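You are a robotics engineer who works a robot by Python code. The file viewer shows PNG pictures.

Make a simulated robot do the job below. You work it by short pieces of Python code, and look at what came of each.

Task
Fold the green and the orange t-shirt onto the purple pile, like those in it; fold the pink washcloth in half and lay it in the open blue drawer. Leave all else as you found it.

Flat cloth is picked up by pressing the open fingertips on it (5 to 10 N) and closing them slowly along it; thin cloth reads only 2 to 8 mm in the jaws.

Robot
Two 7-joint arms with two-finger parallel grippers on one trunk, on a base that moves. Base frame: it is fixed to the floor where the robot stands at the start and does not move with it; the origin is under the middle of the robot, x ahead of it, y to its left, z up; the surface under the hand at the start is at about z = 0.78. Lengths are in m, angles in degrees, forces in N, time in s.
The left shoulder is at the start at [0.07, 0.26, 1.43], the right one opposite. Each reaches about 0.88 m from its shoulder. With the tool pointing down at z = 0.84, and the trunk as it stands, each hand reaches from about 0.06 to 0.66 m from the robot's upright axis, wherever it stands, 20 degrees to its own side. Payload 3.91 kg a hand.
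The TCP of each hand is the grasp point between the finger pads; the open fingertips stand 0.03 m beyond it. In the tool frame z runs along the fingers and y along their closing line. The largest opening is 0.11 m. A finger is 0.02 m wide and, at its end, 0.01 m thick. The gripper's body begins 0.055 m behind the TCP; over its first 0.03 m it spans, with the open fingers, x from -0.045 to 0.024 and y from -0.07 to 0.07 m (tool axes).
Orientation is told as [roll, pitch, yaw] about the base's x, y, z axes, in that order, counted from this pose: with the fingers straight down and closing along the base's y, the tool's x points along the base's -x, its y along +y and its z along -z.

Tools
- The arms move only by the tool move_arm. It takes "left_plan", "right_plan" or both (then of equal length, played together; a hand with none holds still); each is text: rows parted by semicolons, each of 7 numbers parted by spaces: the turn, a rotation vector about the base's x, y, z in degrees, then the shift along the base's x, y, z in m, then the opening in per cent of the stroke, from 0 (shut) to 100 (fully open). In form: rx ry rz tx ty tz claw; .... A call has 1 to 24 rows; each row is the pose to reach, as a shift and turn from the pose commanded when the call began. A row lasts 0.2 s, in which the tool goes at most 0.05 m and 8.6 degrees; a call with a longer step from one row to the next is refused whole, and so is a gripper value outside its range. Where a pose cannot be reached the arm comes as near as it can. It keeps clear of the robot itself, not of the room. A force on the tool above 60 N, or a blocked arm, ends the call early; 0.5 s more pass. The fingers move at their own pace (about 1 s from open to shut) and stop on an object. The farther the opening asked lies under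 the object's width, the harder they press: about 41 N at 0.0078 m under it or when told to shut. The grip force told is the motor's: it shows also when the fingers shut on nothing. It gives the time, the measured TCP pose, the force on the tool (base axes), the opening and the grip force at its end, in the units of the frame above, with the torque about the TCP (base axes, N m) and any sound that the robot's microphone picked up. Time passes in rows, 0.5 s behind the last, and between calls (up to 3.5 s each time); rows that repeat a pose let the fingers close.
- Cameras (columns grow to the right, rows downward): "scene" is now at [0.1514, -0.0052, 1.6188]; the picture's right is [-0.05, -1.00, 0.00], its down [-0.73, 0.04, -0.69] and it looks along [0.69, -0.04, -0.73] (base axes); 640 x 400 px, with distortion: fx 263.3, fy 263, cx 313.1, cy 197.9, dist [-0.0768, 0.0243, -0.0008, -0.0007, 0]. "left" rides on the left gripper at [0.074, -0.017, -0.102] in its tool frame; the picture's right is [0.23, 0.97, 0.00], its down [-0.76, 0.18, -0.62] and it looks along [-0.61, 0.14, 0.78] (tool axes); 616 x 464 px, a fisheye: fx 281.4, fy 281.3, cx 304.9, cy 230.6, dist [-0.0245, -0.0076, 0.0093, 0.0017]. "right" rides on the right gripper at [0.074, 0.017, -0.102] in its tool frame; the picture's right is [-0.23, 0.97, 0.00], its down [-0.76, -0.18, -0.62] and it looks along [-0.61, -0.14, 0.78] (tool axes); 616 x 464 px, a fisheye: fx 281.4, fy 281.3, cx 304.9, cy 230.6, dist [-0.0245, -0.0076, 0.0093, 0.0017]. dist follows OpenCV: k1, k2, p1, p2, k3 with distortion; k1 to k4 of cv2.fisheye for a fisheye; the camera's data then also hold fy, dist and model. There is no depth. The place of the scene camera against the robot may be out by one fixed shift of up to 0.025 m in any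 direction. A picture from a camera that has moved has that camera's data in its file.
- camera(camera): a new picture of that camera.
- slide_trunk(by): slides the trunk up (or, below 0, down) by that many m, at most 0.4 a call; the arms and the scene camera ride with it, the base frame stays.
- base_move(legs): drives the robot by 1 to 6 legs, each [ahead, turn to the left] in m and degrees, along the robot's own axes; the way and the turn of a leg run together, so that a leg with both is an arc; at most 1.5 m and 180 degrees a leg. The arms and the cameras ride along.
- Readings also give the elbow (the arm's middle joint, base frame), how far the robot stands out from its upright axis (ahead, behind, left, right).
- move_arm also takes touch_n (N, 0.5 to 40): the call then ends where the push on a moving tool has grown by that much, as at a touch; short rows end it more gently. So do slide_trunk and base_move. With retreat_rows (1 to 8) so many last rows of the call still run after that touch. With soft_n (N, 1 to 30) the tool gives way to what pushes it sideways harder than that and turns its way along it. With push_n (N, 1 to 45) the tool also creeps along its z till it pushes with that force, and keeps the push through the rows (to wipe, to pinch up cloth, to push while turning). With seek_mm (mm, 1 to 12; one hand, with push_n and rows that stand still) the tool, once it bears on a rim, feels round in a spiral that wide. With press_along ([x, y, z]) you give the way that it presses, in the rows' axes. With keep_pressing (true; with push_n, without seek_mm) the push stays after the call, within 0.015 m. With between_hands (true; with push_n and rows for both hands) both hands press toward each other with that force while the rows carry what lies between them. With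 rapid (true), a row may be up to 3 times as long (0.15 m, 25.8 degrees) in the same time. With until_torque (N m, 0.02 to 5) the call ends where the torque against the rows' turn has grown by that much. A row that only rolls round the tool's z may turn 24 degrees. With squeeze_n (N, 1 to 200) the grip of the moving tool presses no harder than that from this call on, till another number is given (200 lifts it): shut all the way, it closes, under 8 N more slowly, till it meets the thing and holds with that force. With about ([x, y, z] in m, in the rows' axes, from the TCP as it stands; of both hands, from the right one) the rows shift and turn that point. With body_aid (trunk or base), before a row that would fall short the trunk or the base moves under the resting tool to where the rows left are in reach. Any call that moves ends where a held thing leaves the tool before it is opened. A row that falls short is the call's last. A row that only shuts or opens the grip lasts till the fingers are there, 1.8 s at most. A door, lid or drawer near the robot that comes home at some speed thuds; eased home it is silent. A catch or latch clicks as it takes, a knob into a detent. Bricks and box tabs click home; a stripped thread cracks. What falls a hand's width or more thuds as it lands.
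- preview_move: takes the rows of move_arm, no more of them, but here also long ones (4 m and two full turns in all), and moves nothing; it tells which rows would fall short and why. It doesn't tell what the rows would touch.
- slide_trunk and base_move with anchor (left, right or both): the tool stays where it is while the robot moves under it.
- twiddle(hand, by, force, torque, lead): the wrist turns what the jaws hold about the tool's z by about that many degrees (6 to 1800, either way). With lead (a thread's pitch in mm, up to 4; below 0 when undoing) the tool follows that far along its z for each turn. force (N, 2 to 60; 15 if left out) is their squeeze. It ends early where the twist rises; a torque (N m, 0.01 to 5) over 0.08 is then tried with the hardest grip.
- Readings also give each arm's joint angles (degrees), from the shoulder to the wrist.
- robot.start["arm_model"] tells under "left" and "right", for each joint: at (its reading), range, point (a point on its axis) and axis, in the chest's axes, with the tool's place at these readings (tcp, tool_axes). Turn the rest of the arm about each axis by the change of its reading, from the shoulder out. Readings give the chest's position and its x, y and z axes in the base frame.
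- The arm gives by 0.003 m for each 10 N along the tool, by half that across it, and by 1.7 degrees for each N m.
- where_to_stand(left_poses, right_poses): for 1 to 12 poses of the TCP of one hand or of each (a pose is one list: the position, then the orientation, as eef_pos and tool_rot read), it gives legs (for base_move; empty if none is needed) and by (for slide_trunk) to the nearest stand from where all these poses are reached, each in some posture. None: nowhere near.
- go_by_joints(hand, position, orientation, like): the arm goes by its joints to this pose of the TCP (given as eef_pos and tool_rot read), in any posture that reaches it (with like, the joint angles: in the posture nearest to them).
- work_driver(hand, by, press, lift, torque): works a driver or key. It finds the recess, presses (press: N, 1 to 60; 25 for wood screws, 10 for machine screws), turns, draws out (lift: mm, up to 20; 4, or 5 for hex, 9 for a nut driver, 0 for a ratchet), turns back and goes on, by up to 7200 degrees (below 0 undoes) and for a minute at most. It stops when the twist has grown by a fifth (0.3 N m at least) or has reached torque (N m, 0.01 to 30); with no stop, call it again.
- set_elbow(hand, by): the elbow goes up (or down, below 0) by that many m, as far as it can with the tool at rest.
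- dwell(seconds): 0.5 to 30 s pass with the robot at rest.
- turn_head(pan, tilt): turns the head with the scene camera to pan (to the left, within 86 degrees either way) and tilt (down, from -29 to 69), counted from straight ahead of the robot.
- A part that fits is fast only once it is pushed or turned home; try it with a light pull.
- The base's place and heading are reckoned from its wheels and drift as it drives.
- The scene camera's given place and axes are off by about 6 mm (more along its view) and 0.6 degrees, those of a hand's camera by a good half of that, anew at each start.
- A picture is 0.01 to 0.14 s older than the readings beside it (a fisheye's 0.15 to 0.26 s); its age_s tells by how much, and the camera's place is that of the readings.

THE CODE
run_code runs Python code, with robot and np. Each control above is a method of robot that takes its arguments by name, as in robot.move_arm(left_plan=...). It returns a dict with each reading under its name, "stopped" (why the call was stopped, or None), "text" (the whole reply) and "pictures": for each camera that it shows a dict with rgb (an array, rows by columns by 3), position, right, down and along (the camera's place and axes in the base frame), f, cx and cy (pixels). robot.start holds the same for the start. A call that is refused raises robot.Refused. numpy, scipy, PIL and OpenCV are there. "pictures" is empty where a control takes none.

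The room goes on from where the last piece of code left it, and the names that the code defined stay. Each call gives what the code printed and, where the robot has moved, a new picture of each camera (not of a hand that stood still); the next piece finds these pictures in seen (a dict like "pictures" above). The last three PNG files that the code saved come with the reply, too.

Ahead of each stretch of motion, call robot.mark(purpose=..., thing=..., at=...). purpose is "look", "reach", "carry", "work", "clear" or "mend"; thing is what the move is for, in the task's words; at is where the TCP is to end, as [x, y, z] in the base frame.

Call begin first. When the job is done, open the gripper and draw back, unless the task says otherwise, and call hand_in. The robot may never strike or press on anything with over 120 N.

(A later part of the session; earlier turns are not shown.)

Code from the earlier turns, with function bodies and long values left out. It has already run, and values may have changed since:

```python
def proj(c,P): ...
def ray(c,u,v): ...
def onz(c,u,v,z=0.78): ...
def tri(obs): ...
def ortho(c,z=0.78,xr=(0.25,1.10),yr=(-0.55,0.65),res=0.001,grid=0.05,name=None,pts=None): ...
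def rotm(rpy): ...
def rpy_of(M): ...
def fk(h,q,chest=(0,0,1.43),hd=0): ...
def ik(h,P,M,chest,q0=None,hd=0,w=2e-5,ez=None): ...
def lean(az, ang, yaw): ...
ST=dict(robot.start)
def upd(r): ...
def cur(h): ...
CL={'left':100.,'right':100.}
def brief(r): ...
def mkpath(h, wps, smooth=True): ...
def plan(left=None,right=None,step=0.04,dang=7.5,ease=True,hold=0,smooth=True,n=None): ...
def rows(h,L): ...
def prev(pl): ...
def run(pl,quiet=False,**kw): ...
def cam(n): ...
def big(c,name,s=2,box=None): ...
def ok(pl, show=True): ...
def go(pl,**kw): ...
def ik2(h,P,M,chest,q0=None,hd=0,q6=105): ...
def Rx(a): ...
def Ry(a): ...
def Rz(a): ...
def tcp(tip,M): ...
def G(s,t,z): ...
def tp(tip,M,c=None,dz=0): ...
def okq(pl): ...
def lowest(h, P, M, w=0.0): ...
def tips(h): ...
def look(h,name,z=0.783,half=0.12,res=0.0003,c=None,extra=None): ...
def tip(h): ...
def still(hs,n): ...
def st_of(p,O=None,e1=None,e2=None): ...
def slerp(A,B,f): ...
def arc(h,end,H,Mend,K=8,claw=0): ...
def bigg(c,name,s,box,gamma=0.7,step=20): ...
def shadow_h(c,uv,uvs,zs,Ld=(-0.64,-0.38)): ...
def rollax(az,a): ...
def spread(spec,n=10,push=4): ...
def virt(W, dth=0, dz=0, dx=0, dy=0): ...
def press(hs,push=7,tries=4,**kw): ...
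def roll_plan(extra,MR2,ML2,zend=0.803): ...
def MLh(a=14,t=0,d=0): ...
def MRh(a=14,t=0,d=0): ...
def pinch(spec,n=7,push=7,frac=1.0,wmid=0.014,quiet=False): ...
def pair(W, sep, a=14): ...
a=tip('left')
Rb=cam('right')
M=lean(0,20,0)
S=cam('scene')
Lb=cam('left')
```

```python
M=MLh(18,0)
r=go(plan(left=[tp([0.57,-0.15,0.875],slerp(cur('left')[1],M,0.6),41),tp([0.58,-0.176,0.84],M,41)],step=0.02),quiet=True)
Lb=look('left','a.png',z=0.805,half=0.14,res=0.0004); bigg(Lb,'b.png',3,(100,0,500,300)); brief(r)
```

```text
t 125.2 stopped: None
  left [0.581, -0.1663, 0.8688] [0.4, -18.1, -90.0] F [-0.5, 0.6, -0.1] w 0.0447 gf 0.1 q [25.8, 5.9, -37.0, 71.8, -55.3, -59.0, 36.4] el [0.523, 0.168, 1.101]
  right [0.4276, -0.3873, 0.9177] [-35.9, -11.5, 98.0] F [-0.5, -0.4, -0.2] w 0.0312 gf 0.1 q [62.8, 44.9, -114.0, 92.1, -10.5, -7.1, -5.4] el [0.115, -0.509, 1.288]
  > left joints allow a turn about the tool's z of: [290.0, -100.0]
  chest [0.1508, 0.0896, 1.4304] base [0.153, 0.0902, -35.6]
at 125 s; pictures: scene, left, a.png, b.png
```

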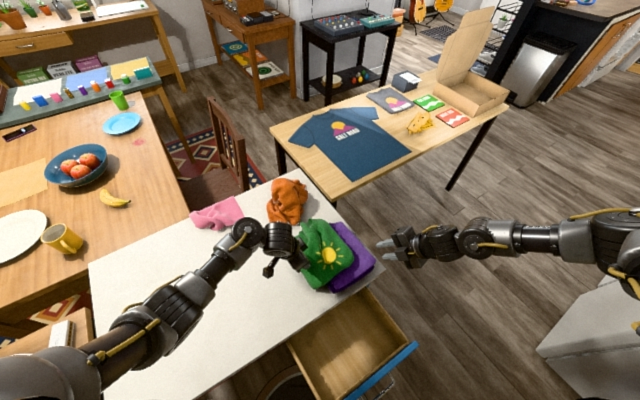

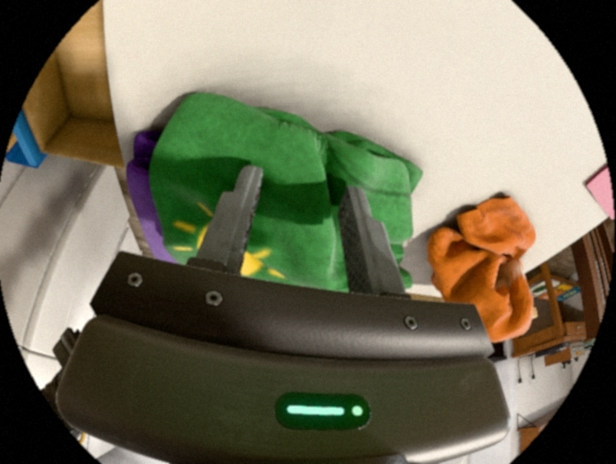

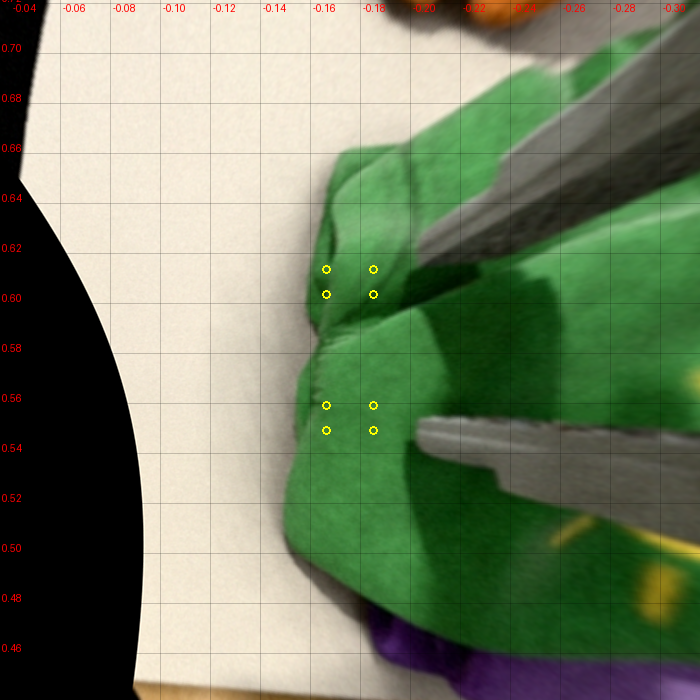

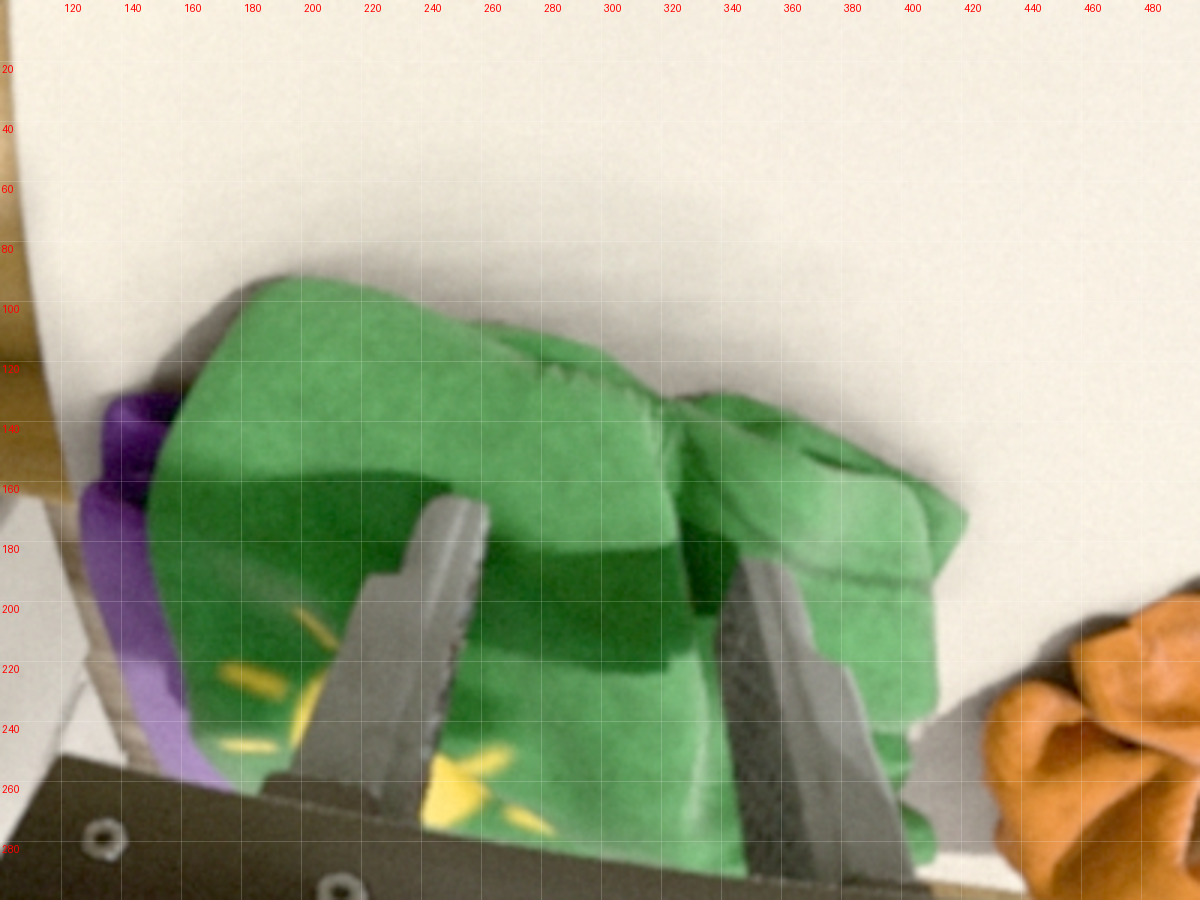

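```python
r=go(plan(left=[tp([0.565,-0.178,0.808],M,41)],step=0.015),quiet=True); print(tip('left'),r['left_ft_force'])
r=run(plan(left=[tp([0.565,-0.178,0.784],M,41)],step=0.005,ease=False),touch_n=4,quiet=True); print(tip('left'),r['left_ft_force'],r['stopped'])
bigg(cam('left'),'a.png',4,(160,40,460,280))
def pinch1(h,s=0,n=7,push=6,wend=0.008):
    p,M=cur(h); w=ST[h+'_grip_width']; d=M[:,1].copy(); d[2]=0; d/=np.linalg.norm(d)
    L=[(p+s*d*(w-wend)/2*min(1,(i+1)/n),M,(CL[h]+(wend/0.0011-CL[h])*(i+1)/n) if i<n-1 else 0) for i in range(n)]
    return run({h:L+[L[-1]]*2},push_n=push,press_along=[0,0,-1])
r=pinch1('left')
bigg(cam('left'),'b.png',4,(160,40,460,280))
```

```text
[ 0.564 -0.178  0.808] [0.3, 0.3, 0.7]
[ 0.565 -0.178  0.792] [0.1, 1.4, 2.4] stopped in row 5 (left hand): the force on the tool changed by as much as was asked; the commanded pose now lies on the row's line, as far along as the tool got
t 135.1 stopped: None
  left [0.5647, -0.1689, 0.8189] [-0.3, -18.4, -90.1] F [-0.5, 2.0, 5.9] w 0.007 gf 14.7 q [25.4, 5.3, -44.2, 63.5, -42.1, -51.5, 28.6] el [0.515, 0.165, 1.098]
  right [0.4271, -0.387, 0.9181] [-35.9, -11.4, 98.0] F [-0.5, -0.2, -0.3] w 0.0312 gf 0.0 q [62.8, 44.9, -114.0, 92.1, -10.5, -7.0, -5.4] el [0.115, -0.509, 1.288]
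  > left joints allow a turn about the tool's z of: [280.0, -90.0]
  chest [0.1499, 0.0902, 1.4304] base [0.153, 0.0902, -35.6]
at 135 s; pictures: scene, left, a.png, b.png
```

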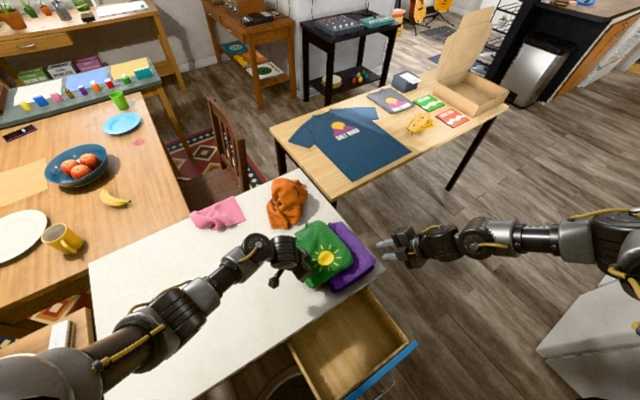

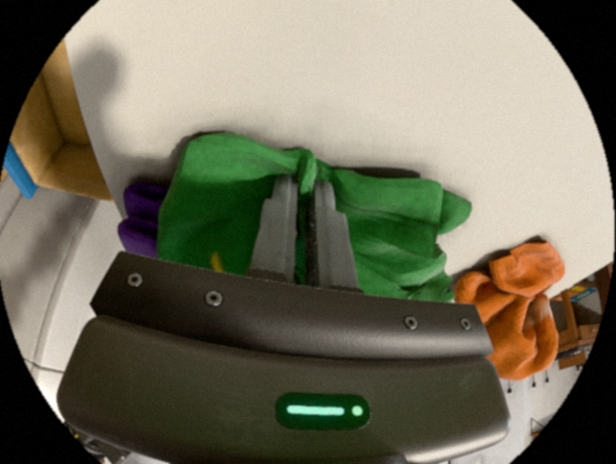

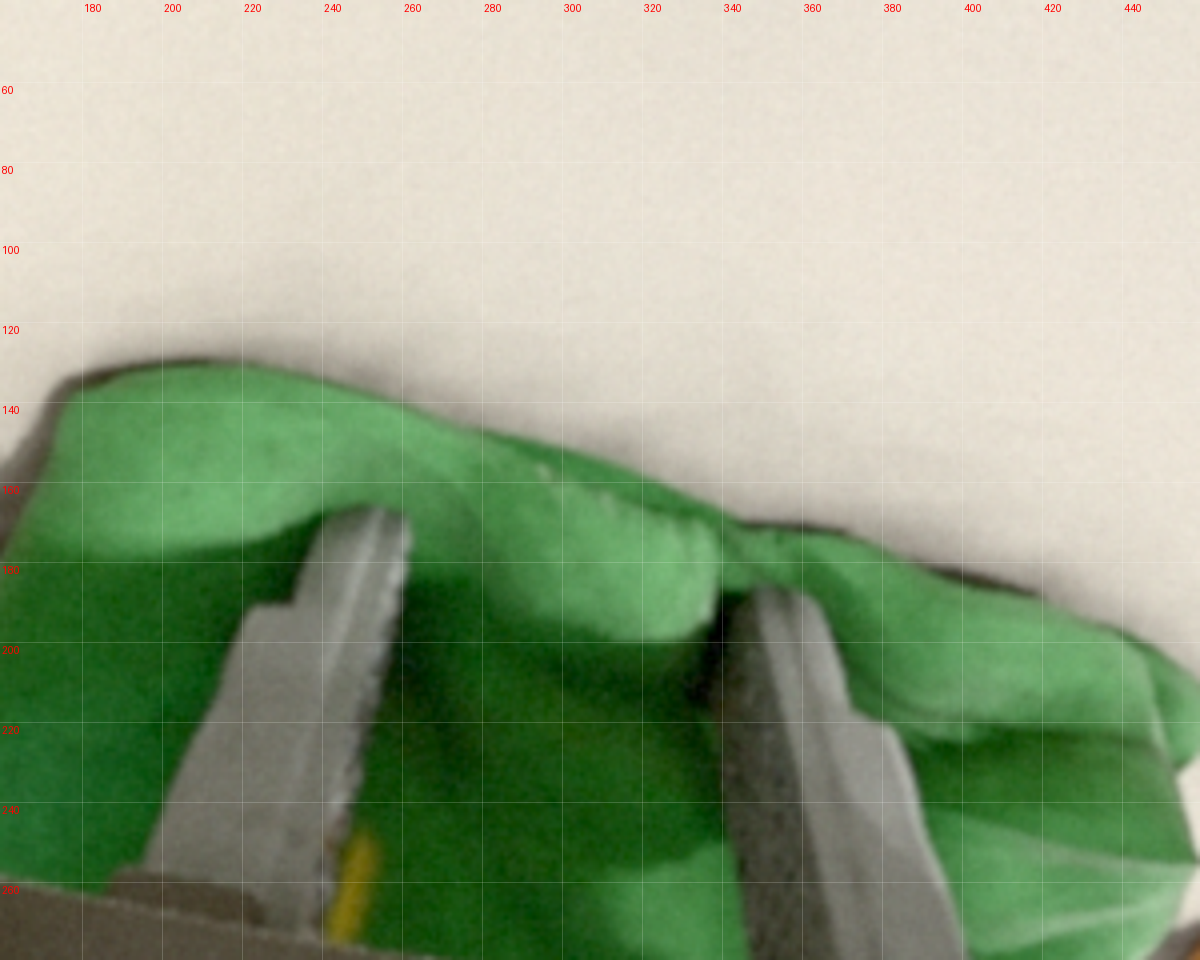

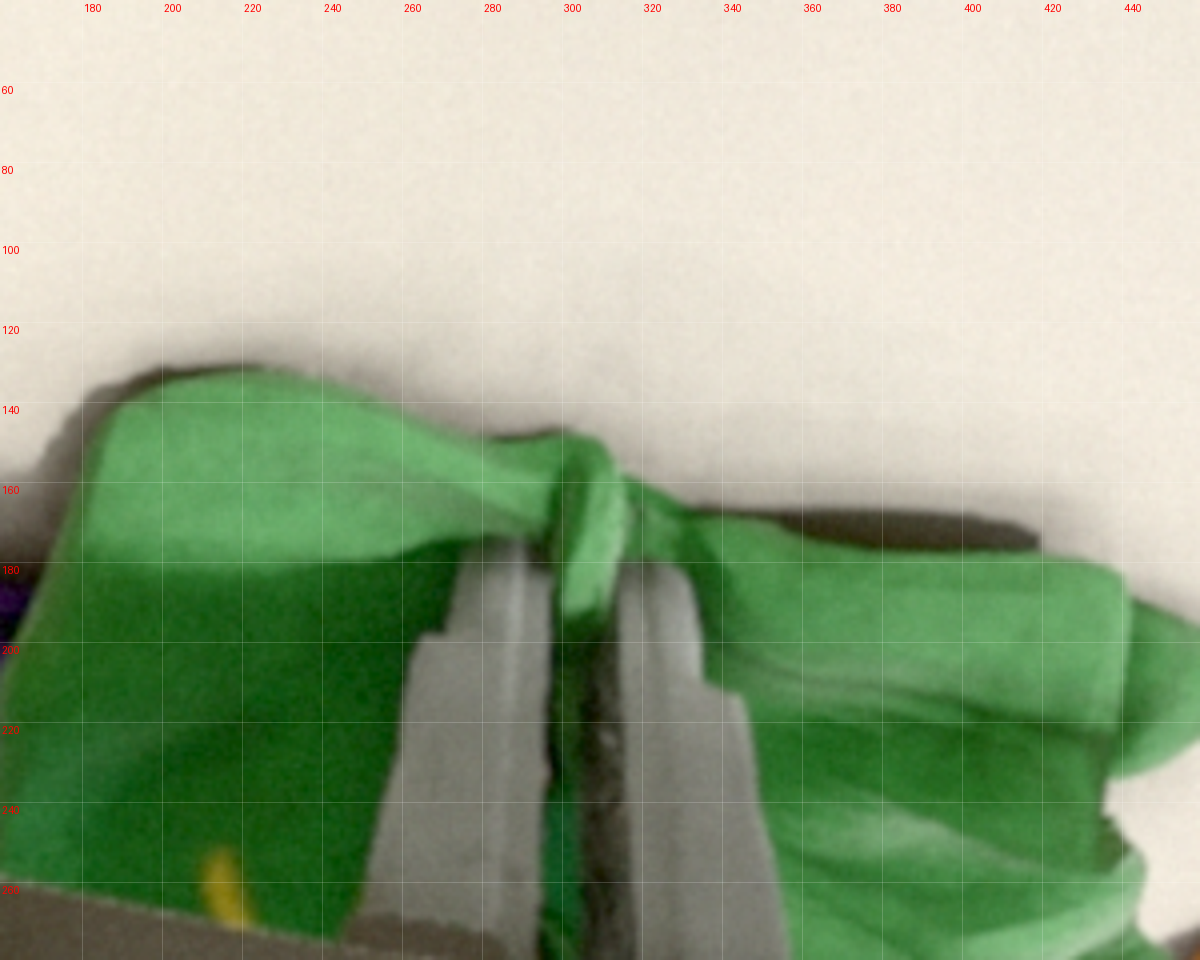

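```python
a=tip('left')
r=go(plan(left=[tp(a+[0,0.015,0.008],M,0),tp(a+[0,0.11,0.008],M,0)],step=0.015))
S=cam('scene'); Lb=cam('left'); Rb=cam('right')
bigg(S,'a.png',7,(250,195,400,315)); bigg(Lb,'b.png',3,(100,40,520,300)); bigg(Rb,'c.png',4,(130,70,430,310))
```

```text
t 137.4 stopped: None
  left [0.5644, -0.059, 0.825] [0.1, -18.0, -90.2] F [-0.2, -0.2, -0.3] w 0.0065 gf 12.4 q [14.5, 17.9, -38.5, 84.0, -51.0, -53.9, 34.8] el [0.509, 0.273, 1.082]
  right [0.4275, -0.3874, 0.9177] [-35.9, -11.5, 98.0] F [-0.5, -0.3, -0.3] w 0.0312 gf 0.0 q [62.8, 44.9, -114.0, 92.1, -10.5, -7.0, -5.4] el [0.115, -0.509, 1.288]
  > left joints allow a turn about the tool's z of: [280.0, -140.0]
  chest [0.1506, 0.0895, 1.4304] base [0.153, 0.0902, -35.6]
at 138 s; pictures: scene, left, a.png, b.png, c.png
```

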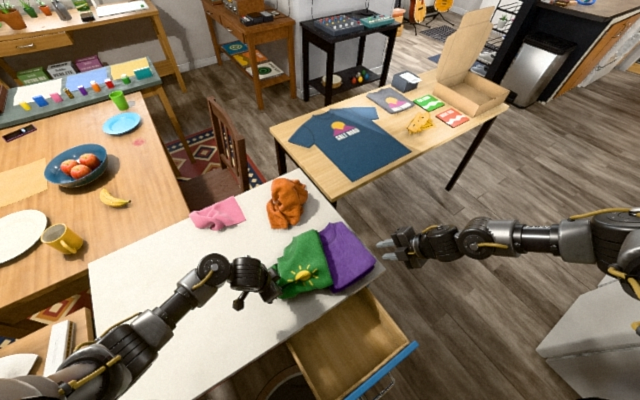

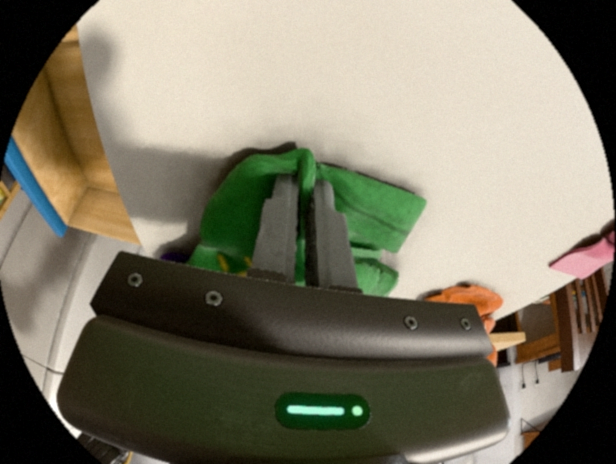

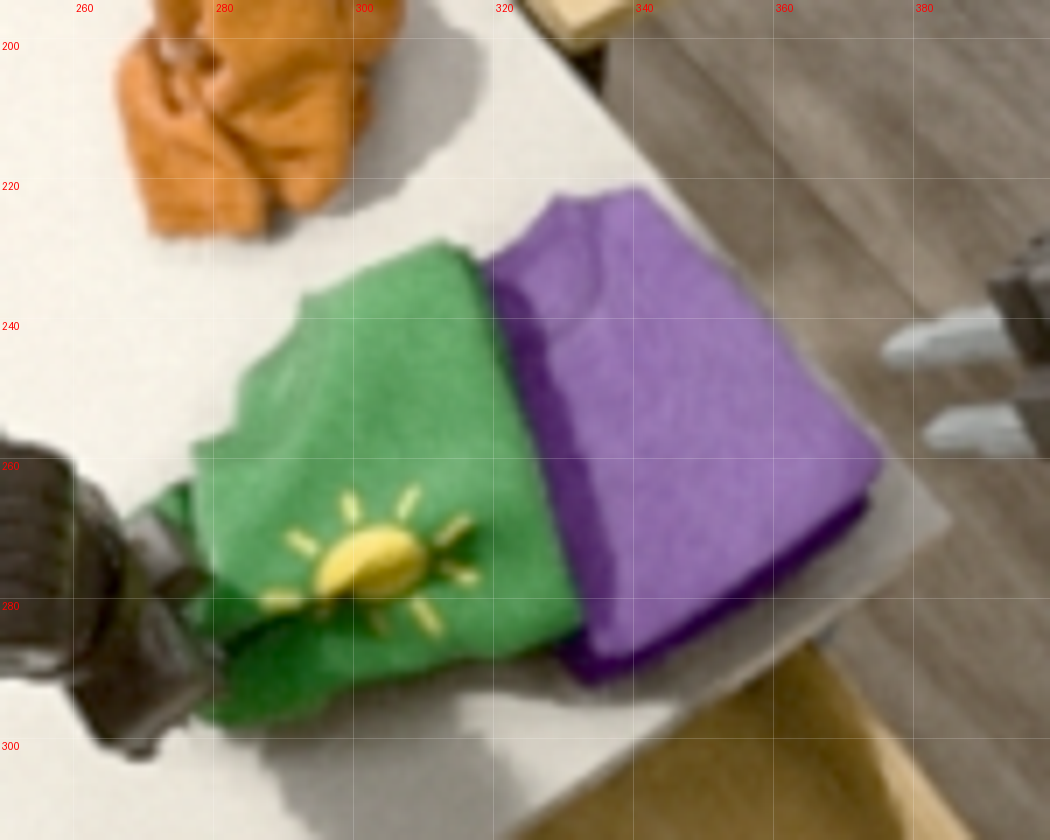

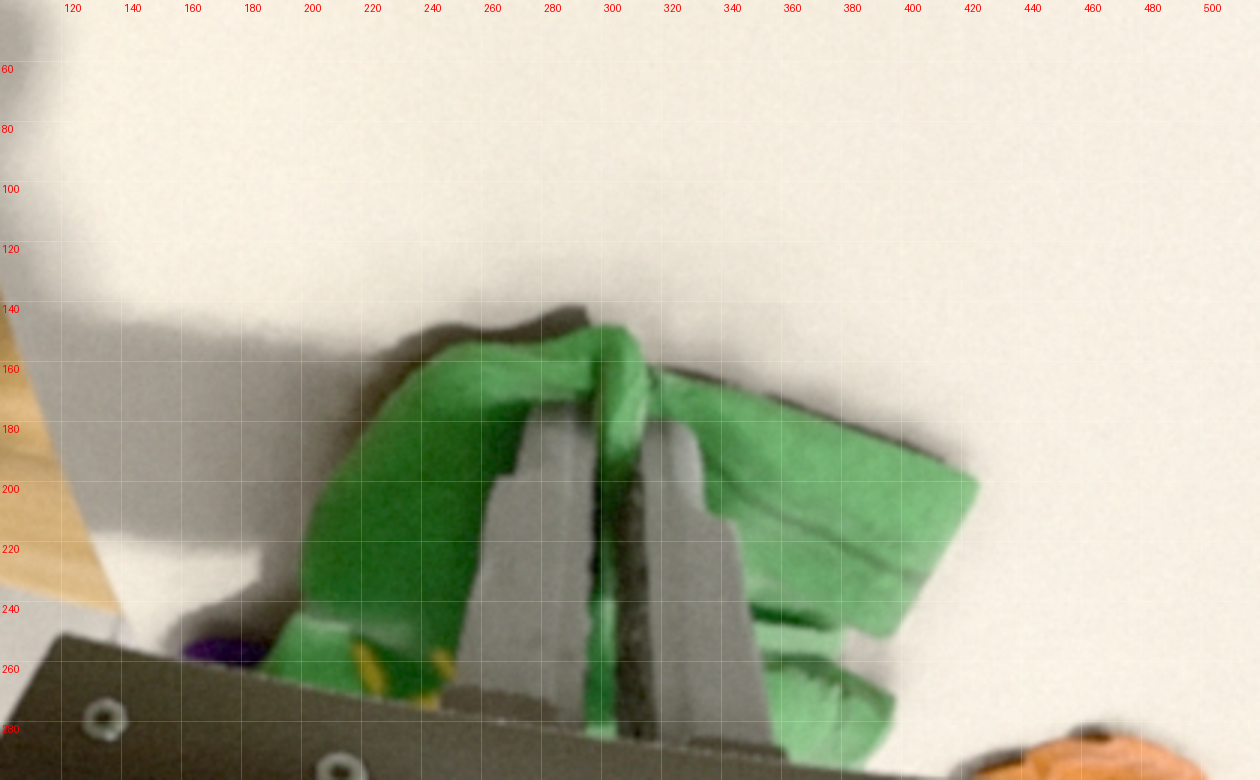

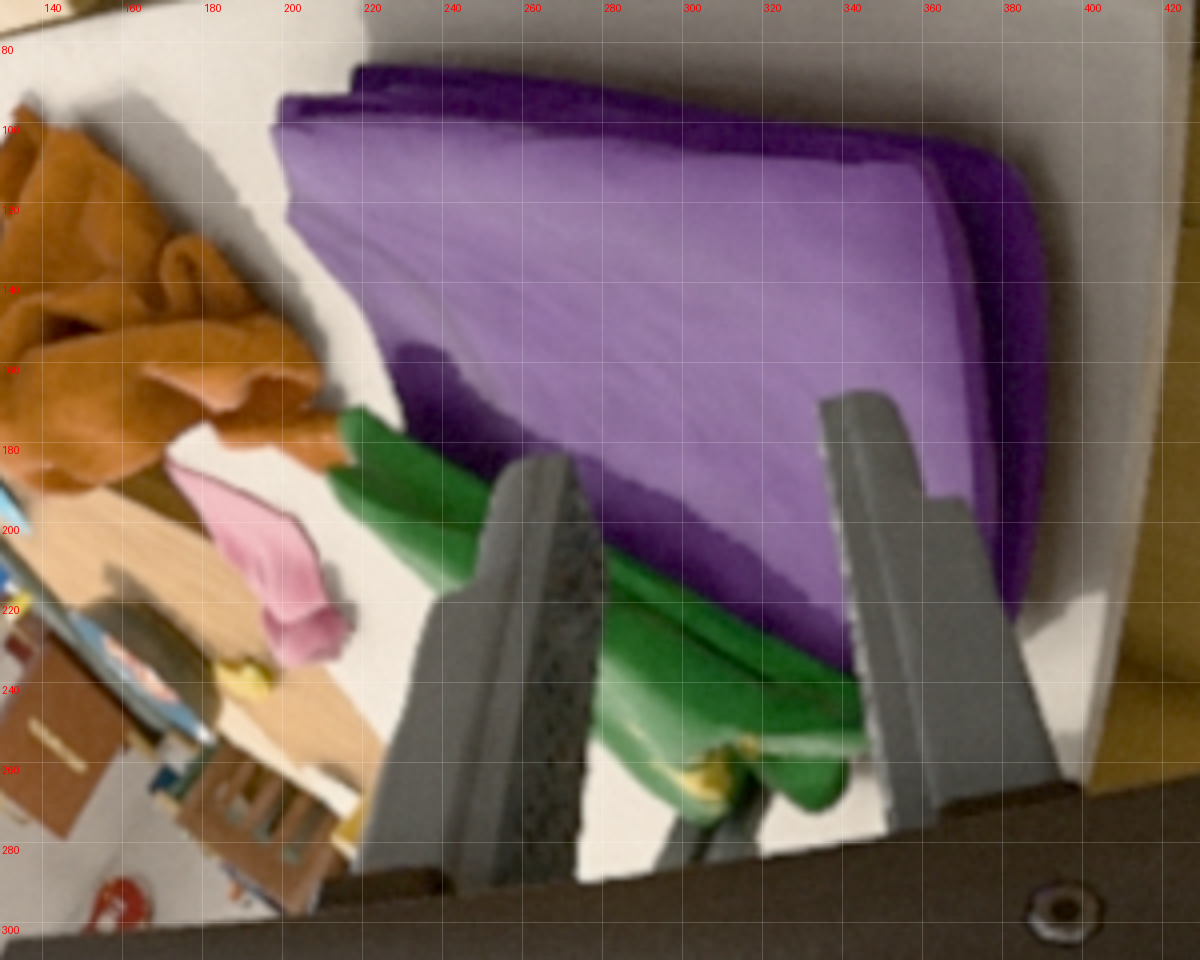

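```python
a=tip('left'); e=np.array([0.57,0.09,0.795])
r=go(plan(left=[tp(e,M,0),tp(e+[0,0,0.002],M,40),tp(e+[0.0,0.015,0.02],M,42),tp(e+[0.03,0.05,0.075],MLh(16,5),36)],step=0.018))
S=cam('scene'); Lb=cam('left')
ortho(S,z=0.80,xr=(0.40,0.78),yr=(-0.24,0.16),res=0.0005,grid=0.02,name='a.png'); bigg(Lb,'b.png',3,(100,40,520,300)); ortho(Lb,z=0.795,xr=(0.40,0.78),yr=(-0.24,0.16),res=0.0005,grid=0.02,name='c.png')
```

```text
t 145.1 stopped: None
  left [0.5977, 0.1485, 0.8987] [5.1, -15.8, -91.1] F [-0.2, 0.5, -0.4] w 0.0385 gf 0.1 q [-1.3, 46.7, -27.9, 114.4, -61.3, -46.8, 49.9] el [0.531, 0.464, 1.16]
  right [0.4275, -0.3872, 0.9178] [-35.9, -11.5, 98.0] F [-0.5, -0.4, -0.4] w 0.0312 gf 0.1 q [62.8, 44.9, -114.0, 92.1, -10.5, -7.0, -5.4] el [0.115, -0.509, 1.288]
  > left joints allow a turn about the tool's z of: [230.0, -130.0]
  chest [0.1507, 0.0897, 1.4304] base [0.153, 0.0902, -35.6]
at 145 s; pictures: scene, left, a.png, b.png, c.png
```

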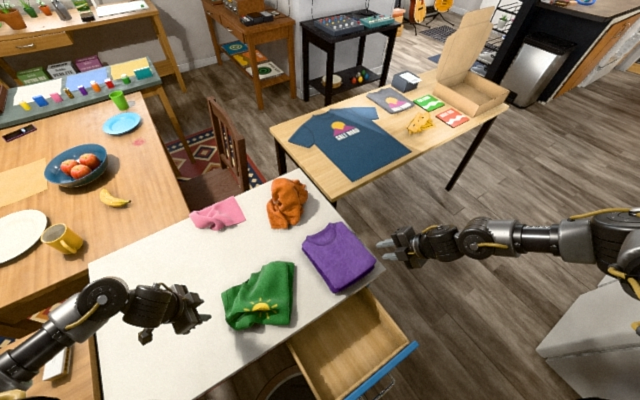

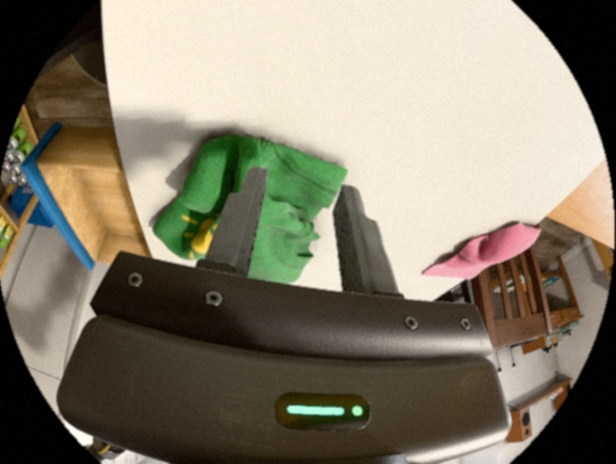

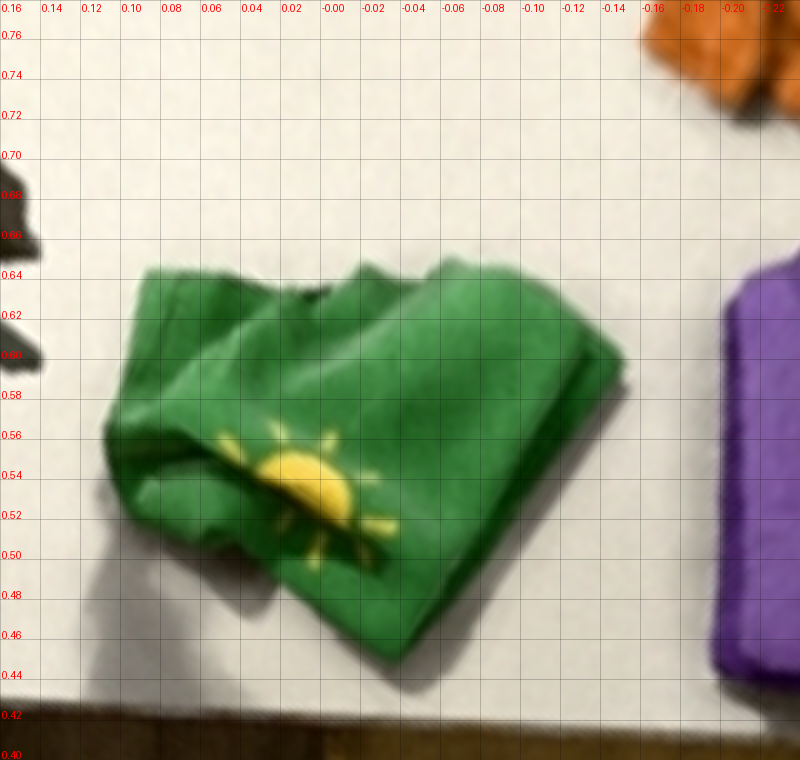

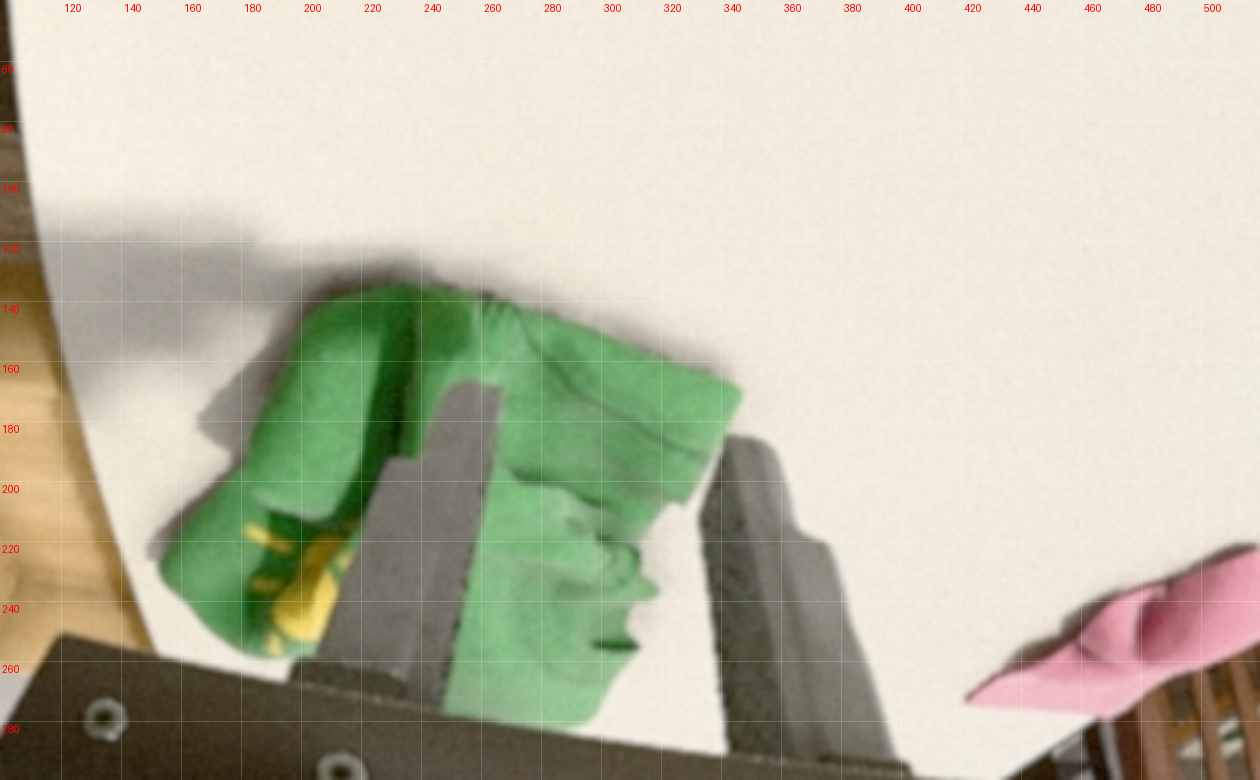

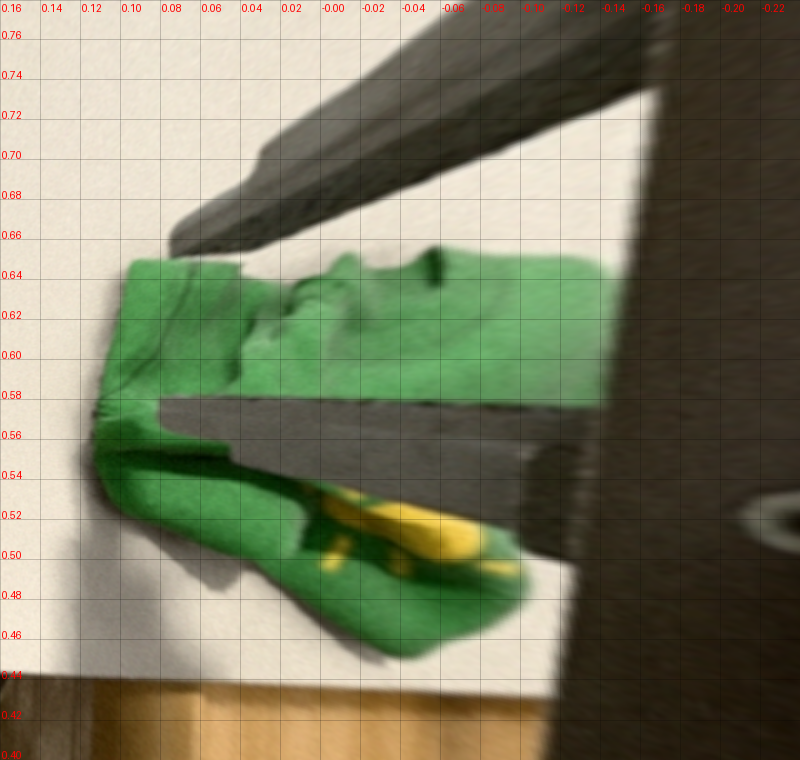

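```python
robot.mark(purpose="mend",thing="green t-shirt, take it by the shoulders to lay it out afresh",at=[0.63,-0.095,0.81])
r=upd(robot.base_move(legs=[[0,33]])); brief(r)
S=cam('scene'); ortho(S,z=0.795,xr=(0.40,0.78),yr=(-0.24,0.16),res=0.0005,grid=0.02,name='a.png')
ML=lean(-35,22,-35); MR=lean(35,22,35)
pl=plan(left=[tp([0.58,0.22,0.87],slerp(cur('left')[1],ML,0.6),30),tp([0.625,0.058,0.84],ML,28)],right=[tp([0.62,-0.14,0.87],slerp(cur('right')[1],MR,0.6),28),tp([0.625,-0.095,0.84],MR,28)])
print(okq(pl))
```

```text
t 147.6 stopped: None
  left [0.491, 0.3861, 0.8984] [5.1, -15.9, -57.5] F [-0.4, 0.0, -0.4] w 0.0385 gf 0.0 q [-1.3, 46.7, -27.9, 114.4, -61.3, -46.8, 49.9] el [0.261, 0.612, 1.16]
  right [0.6448, -0.1544, 0.9179] [-35.9, -11.4, 131.5] F [-0.3, -0.3, -0.3] w 0.0312 gf 0.1 q [62.8, 45.0, -113.9, 92.1, -10.6, -7.0, -5.5] el [0.452, -0.429, 1.288]
  chest [0.1506, 0.0904, 1.4304] base [0.1477, 0.0886, -2.2]
OK
at 148 s; pictures: scene, right, left, a.png
```

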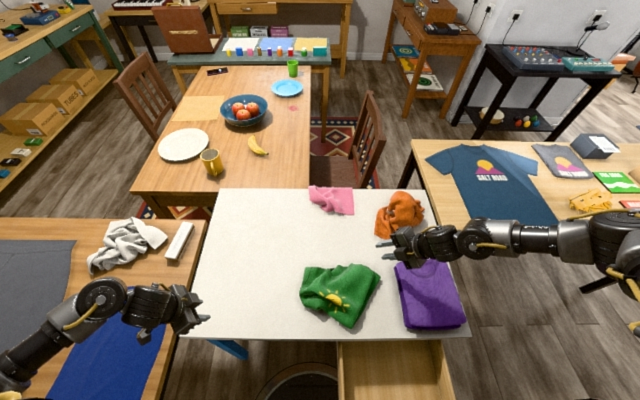

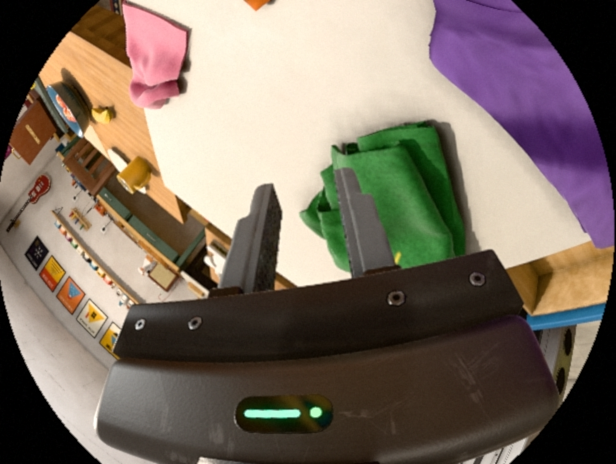

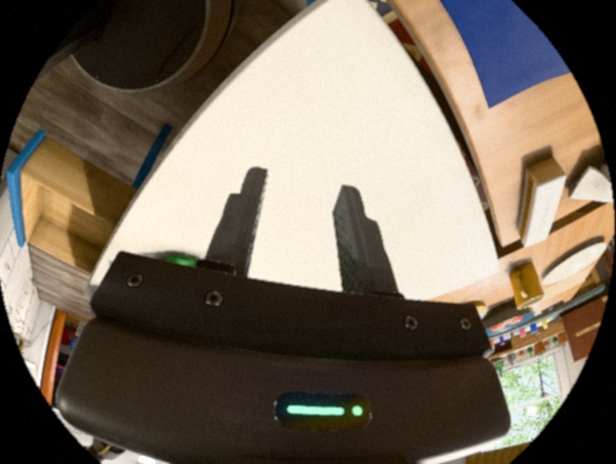

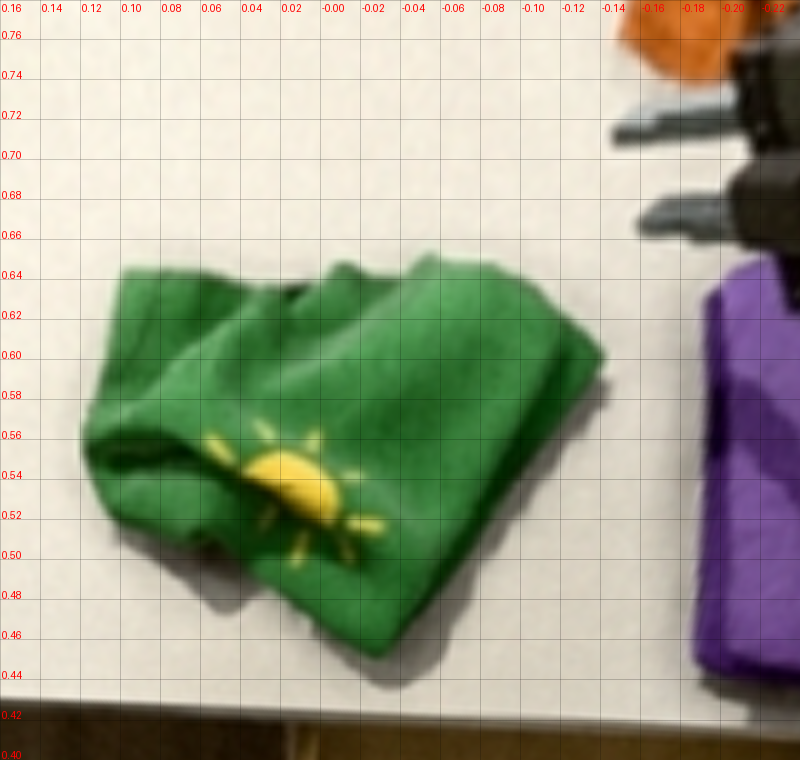

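```python
Ra=cam('right')
r=go(pl)
Lb=look('left','a.png',z=0.79,half=0.10); Rb=look('right','b.png',z=0.80,half=0.10); bigg(Ra,'c.png',6,(285,105,485,285))
```

```text
t 150.9 stopped: None
  left [0.6159, 0.0639, 0.8689] [0.3, -21.9, -35.4] F [-0.6, 0.4, 0.0] w 0.0325 gf 0.1 q [23.9, 6.1, -53.7, 79.7, -35.1, -64.1, 56.4] el [0.401, 0.356, 1.092]
  right [0.6153, -0.1017, 0.8684] [0.0, -22.1, 34.8] F [-0.2, -0.1, -0.3] w 0.0312 gf 0.0 q [49.4, 34.2, -94.5, 91.8, -33.9, -35.6, 87.7] el [0.453, -0.369, 1.214]
  > left joints allow a turn about the tool's z of: [320.0, -110.0]
  > right joints allow a turn about the tool's z of: [190.0, -290.0]
  chest [0.1503, 0.0899, 1.4307] base [0.1477, 0.0886, -2.2]
at 151 s; pictures: scene, right, left, a.png, b.png, c.png
```

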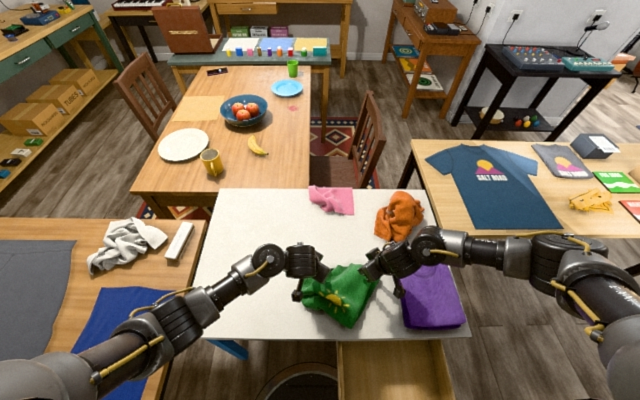

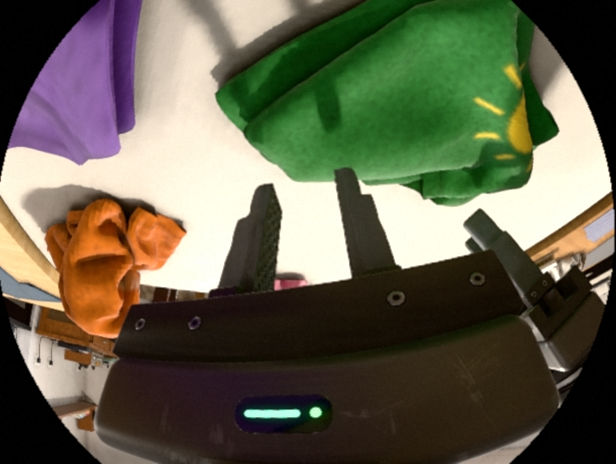

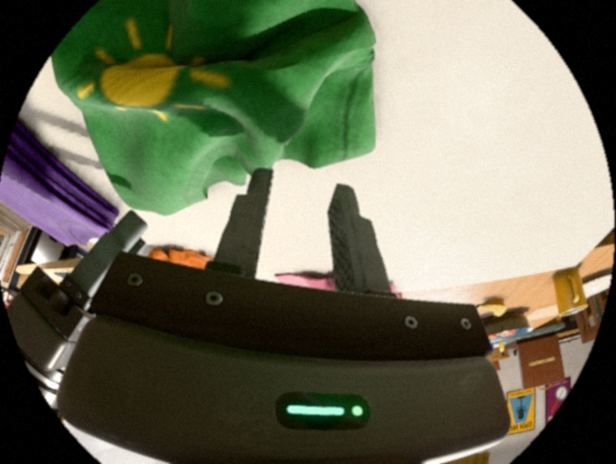

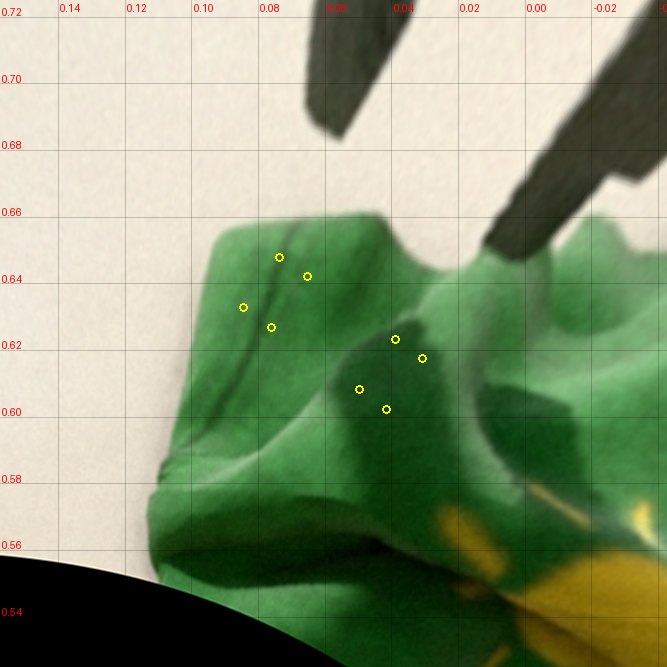

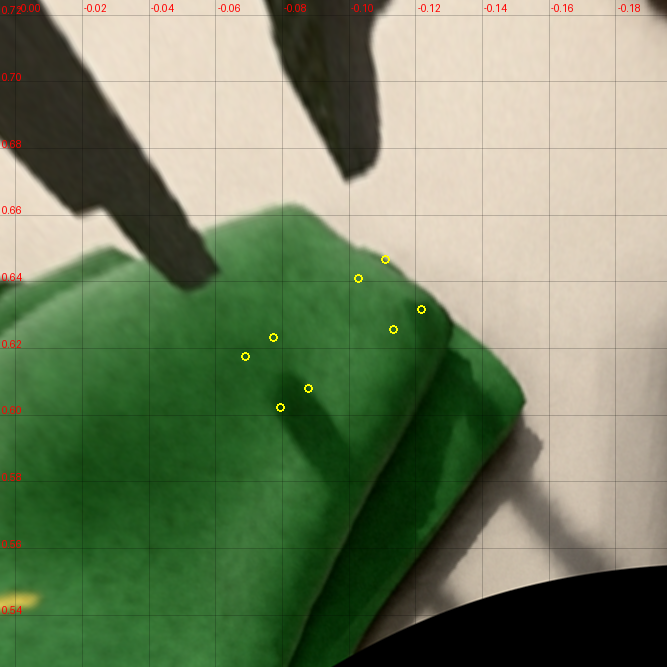

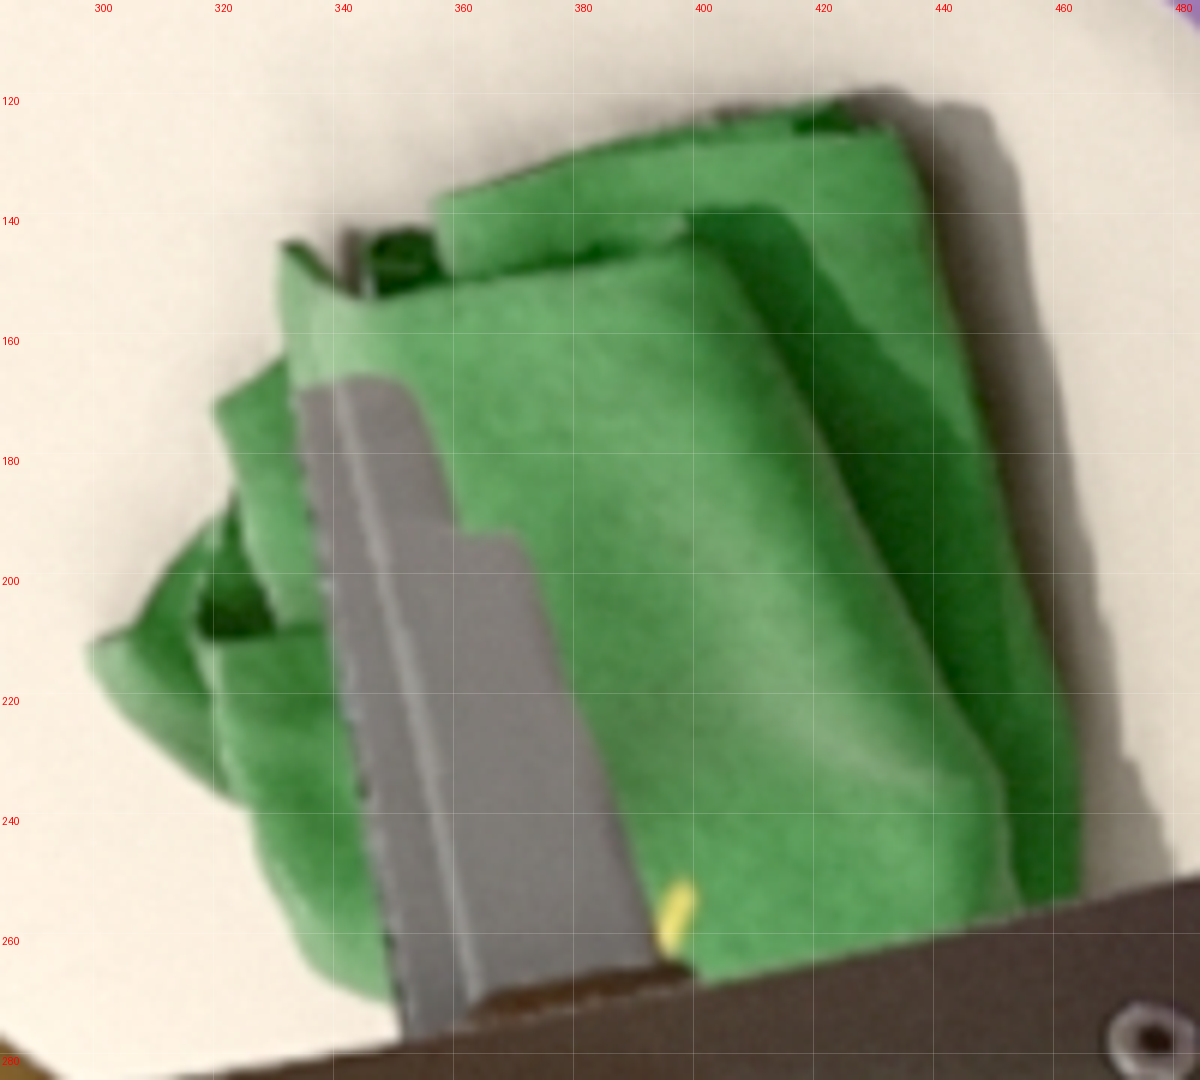

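```python
r=go(plan(left=[tp([0.639,0.066,0.797],ML,28)],right=[tp([0.623,-0.095,0.803],MR,28)],step=0.015),quiet=True); print(r['left_ft_force'],r['right_ft_force'])
r=run(plan(left=[tp([0.639,0.066,0.783],ML,28)],step=0.005,ease=False),touch_n=3,quiet=True); print(tip('left'),r['left_ft_force'])
r=pinch1('left',n=6,push=5,wend=0.010)
r=run(plan(right=[tp([0.623,-0.095,0.785],MR,28)],step=0.005,ease=False),touch_n=2,quiet=True); print(tip('right'),r['right_ft_force'])
r=pinch1('right',n=6,push=3,wend=0.010)
bigg(cam('right'),'a.png',4,(160,40,460,280)); bigg(cam('left'),'b.png',4,(160,40,460,280))
```

```text
[-0.4, 0.3, -0.4] [-0.3, -0.2, 0.4]
[0.64  0.065 0.789] [0.4, 0.7, 1.3]
t 161.7 stopped: None
  left [0.6302, 0.0717, 0.8161] [-0.2, -22.2, -34.5] F [-0.3, 1.0, 5.3] w 0.006 gf 7.5 q [25.9, 5.5, -59.5, 67.1, -24.8, -52.8, 51.1] el [0.41, 0.35, 1.097]
  right [0.6141, -0.102, 0.8308] [0.0, -22.1, 35.4] F [-0.2, -0.1, 0.1] w 0.0304 gf 0.1 q [47.0, 31.7, -97.1, 84.5, -27.6, -32.2, 82.7] el [0.449, -0.355, 1.198]
  > left joints allow a turn about the tool's z of: [310.0, -90.0]
  chest [0.1499, 0.0898, 1.4312] base [0.1477, 0.0886, -2.2]
[ 0.623 -0.095  0.797] [0.1, -0.3, 1.4]
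t 165.8 stopped: None
  left [0.63, 0.0718, 0.8169] [-0.2, -22.2, -34.6] F [-0.3, 0.5, 1.8] w 0.0057 gf 7.0 q [25.8, 5.5, -59.3, 67.3, -25.1, -53.0, 51.2] el [0.41, 0.35, 1.097]
  right [0.6139, -0.1015, 0.8228] [0.1, -21.9, 35.0] F [-1.0, 0.3, 2.5] w 0.0018 gf 41.3 q [46.1, 31.1, -96.8, 82.8, -26.9, -31.8, 81.9] el [0.447, -0.351, 1.193]
  > right joints allow a turn about the tool's z of: [200.0, -280.0]
  chest [0.15, 0.0899, 1.4312] base [0.1477, 0.0886, -2.2]
at 166 s; pictures: scene, right, left, a.png, b.png
```

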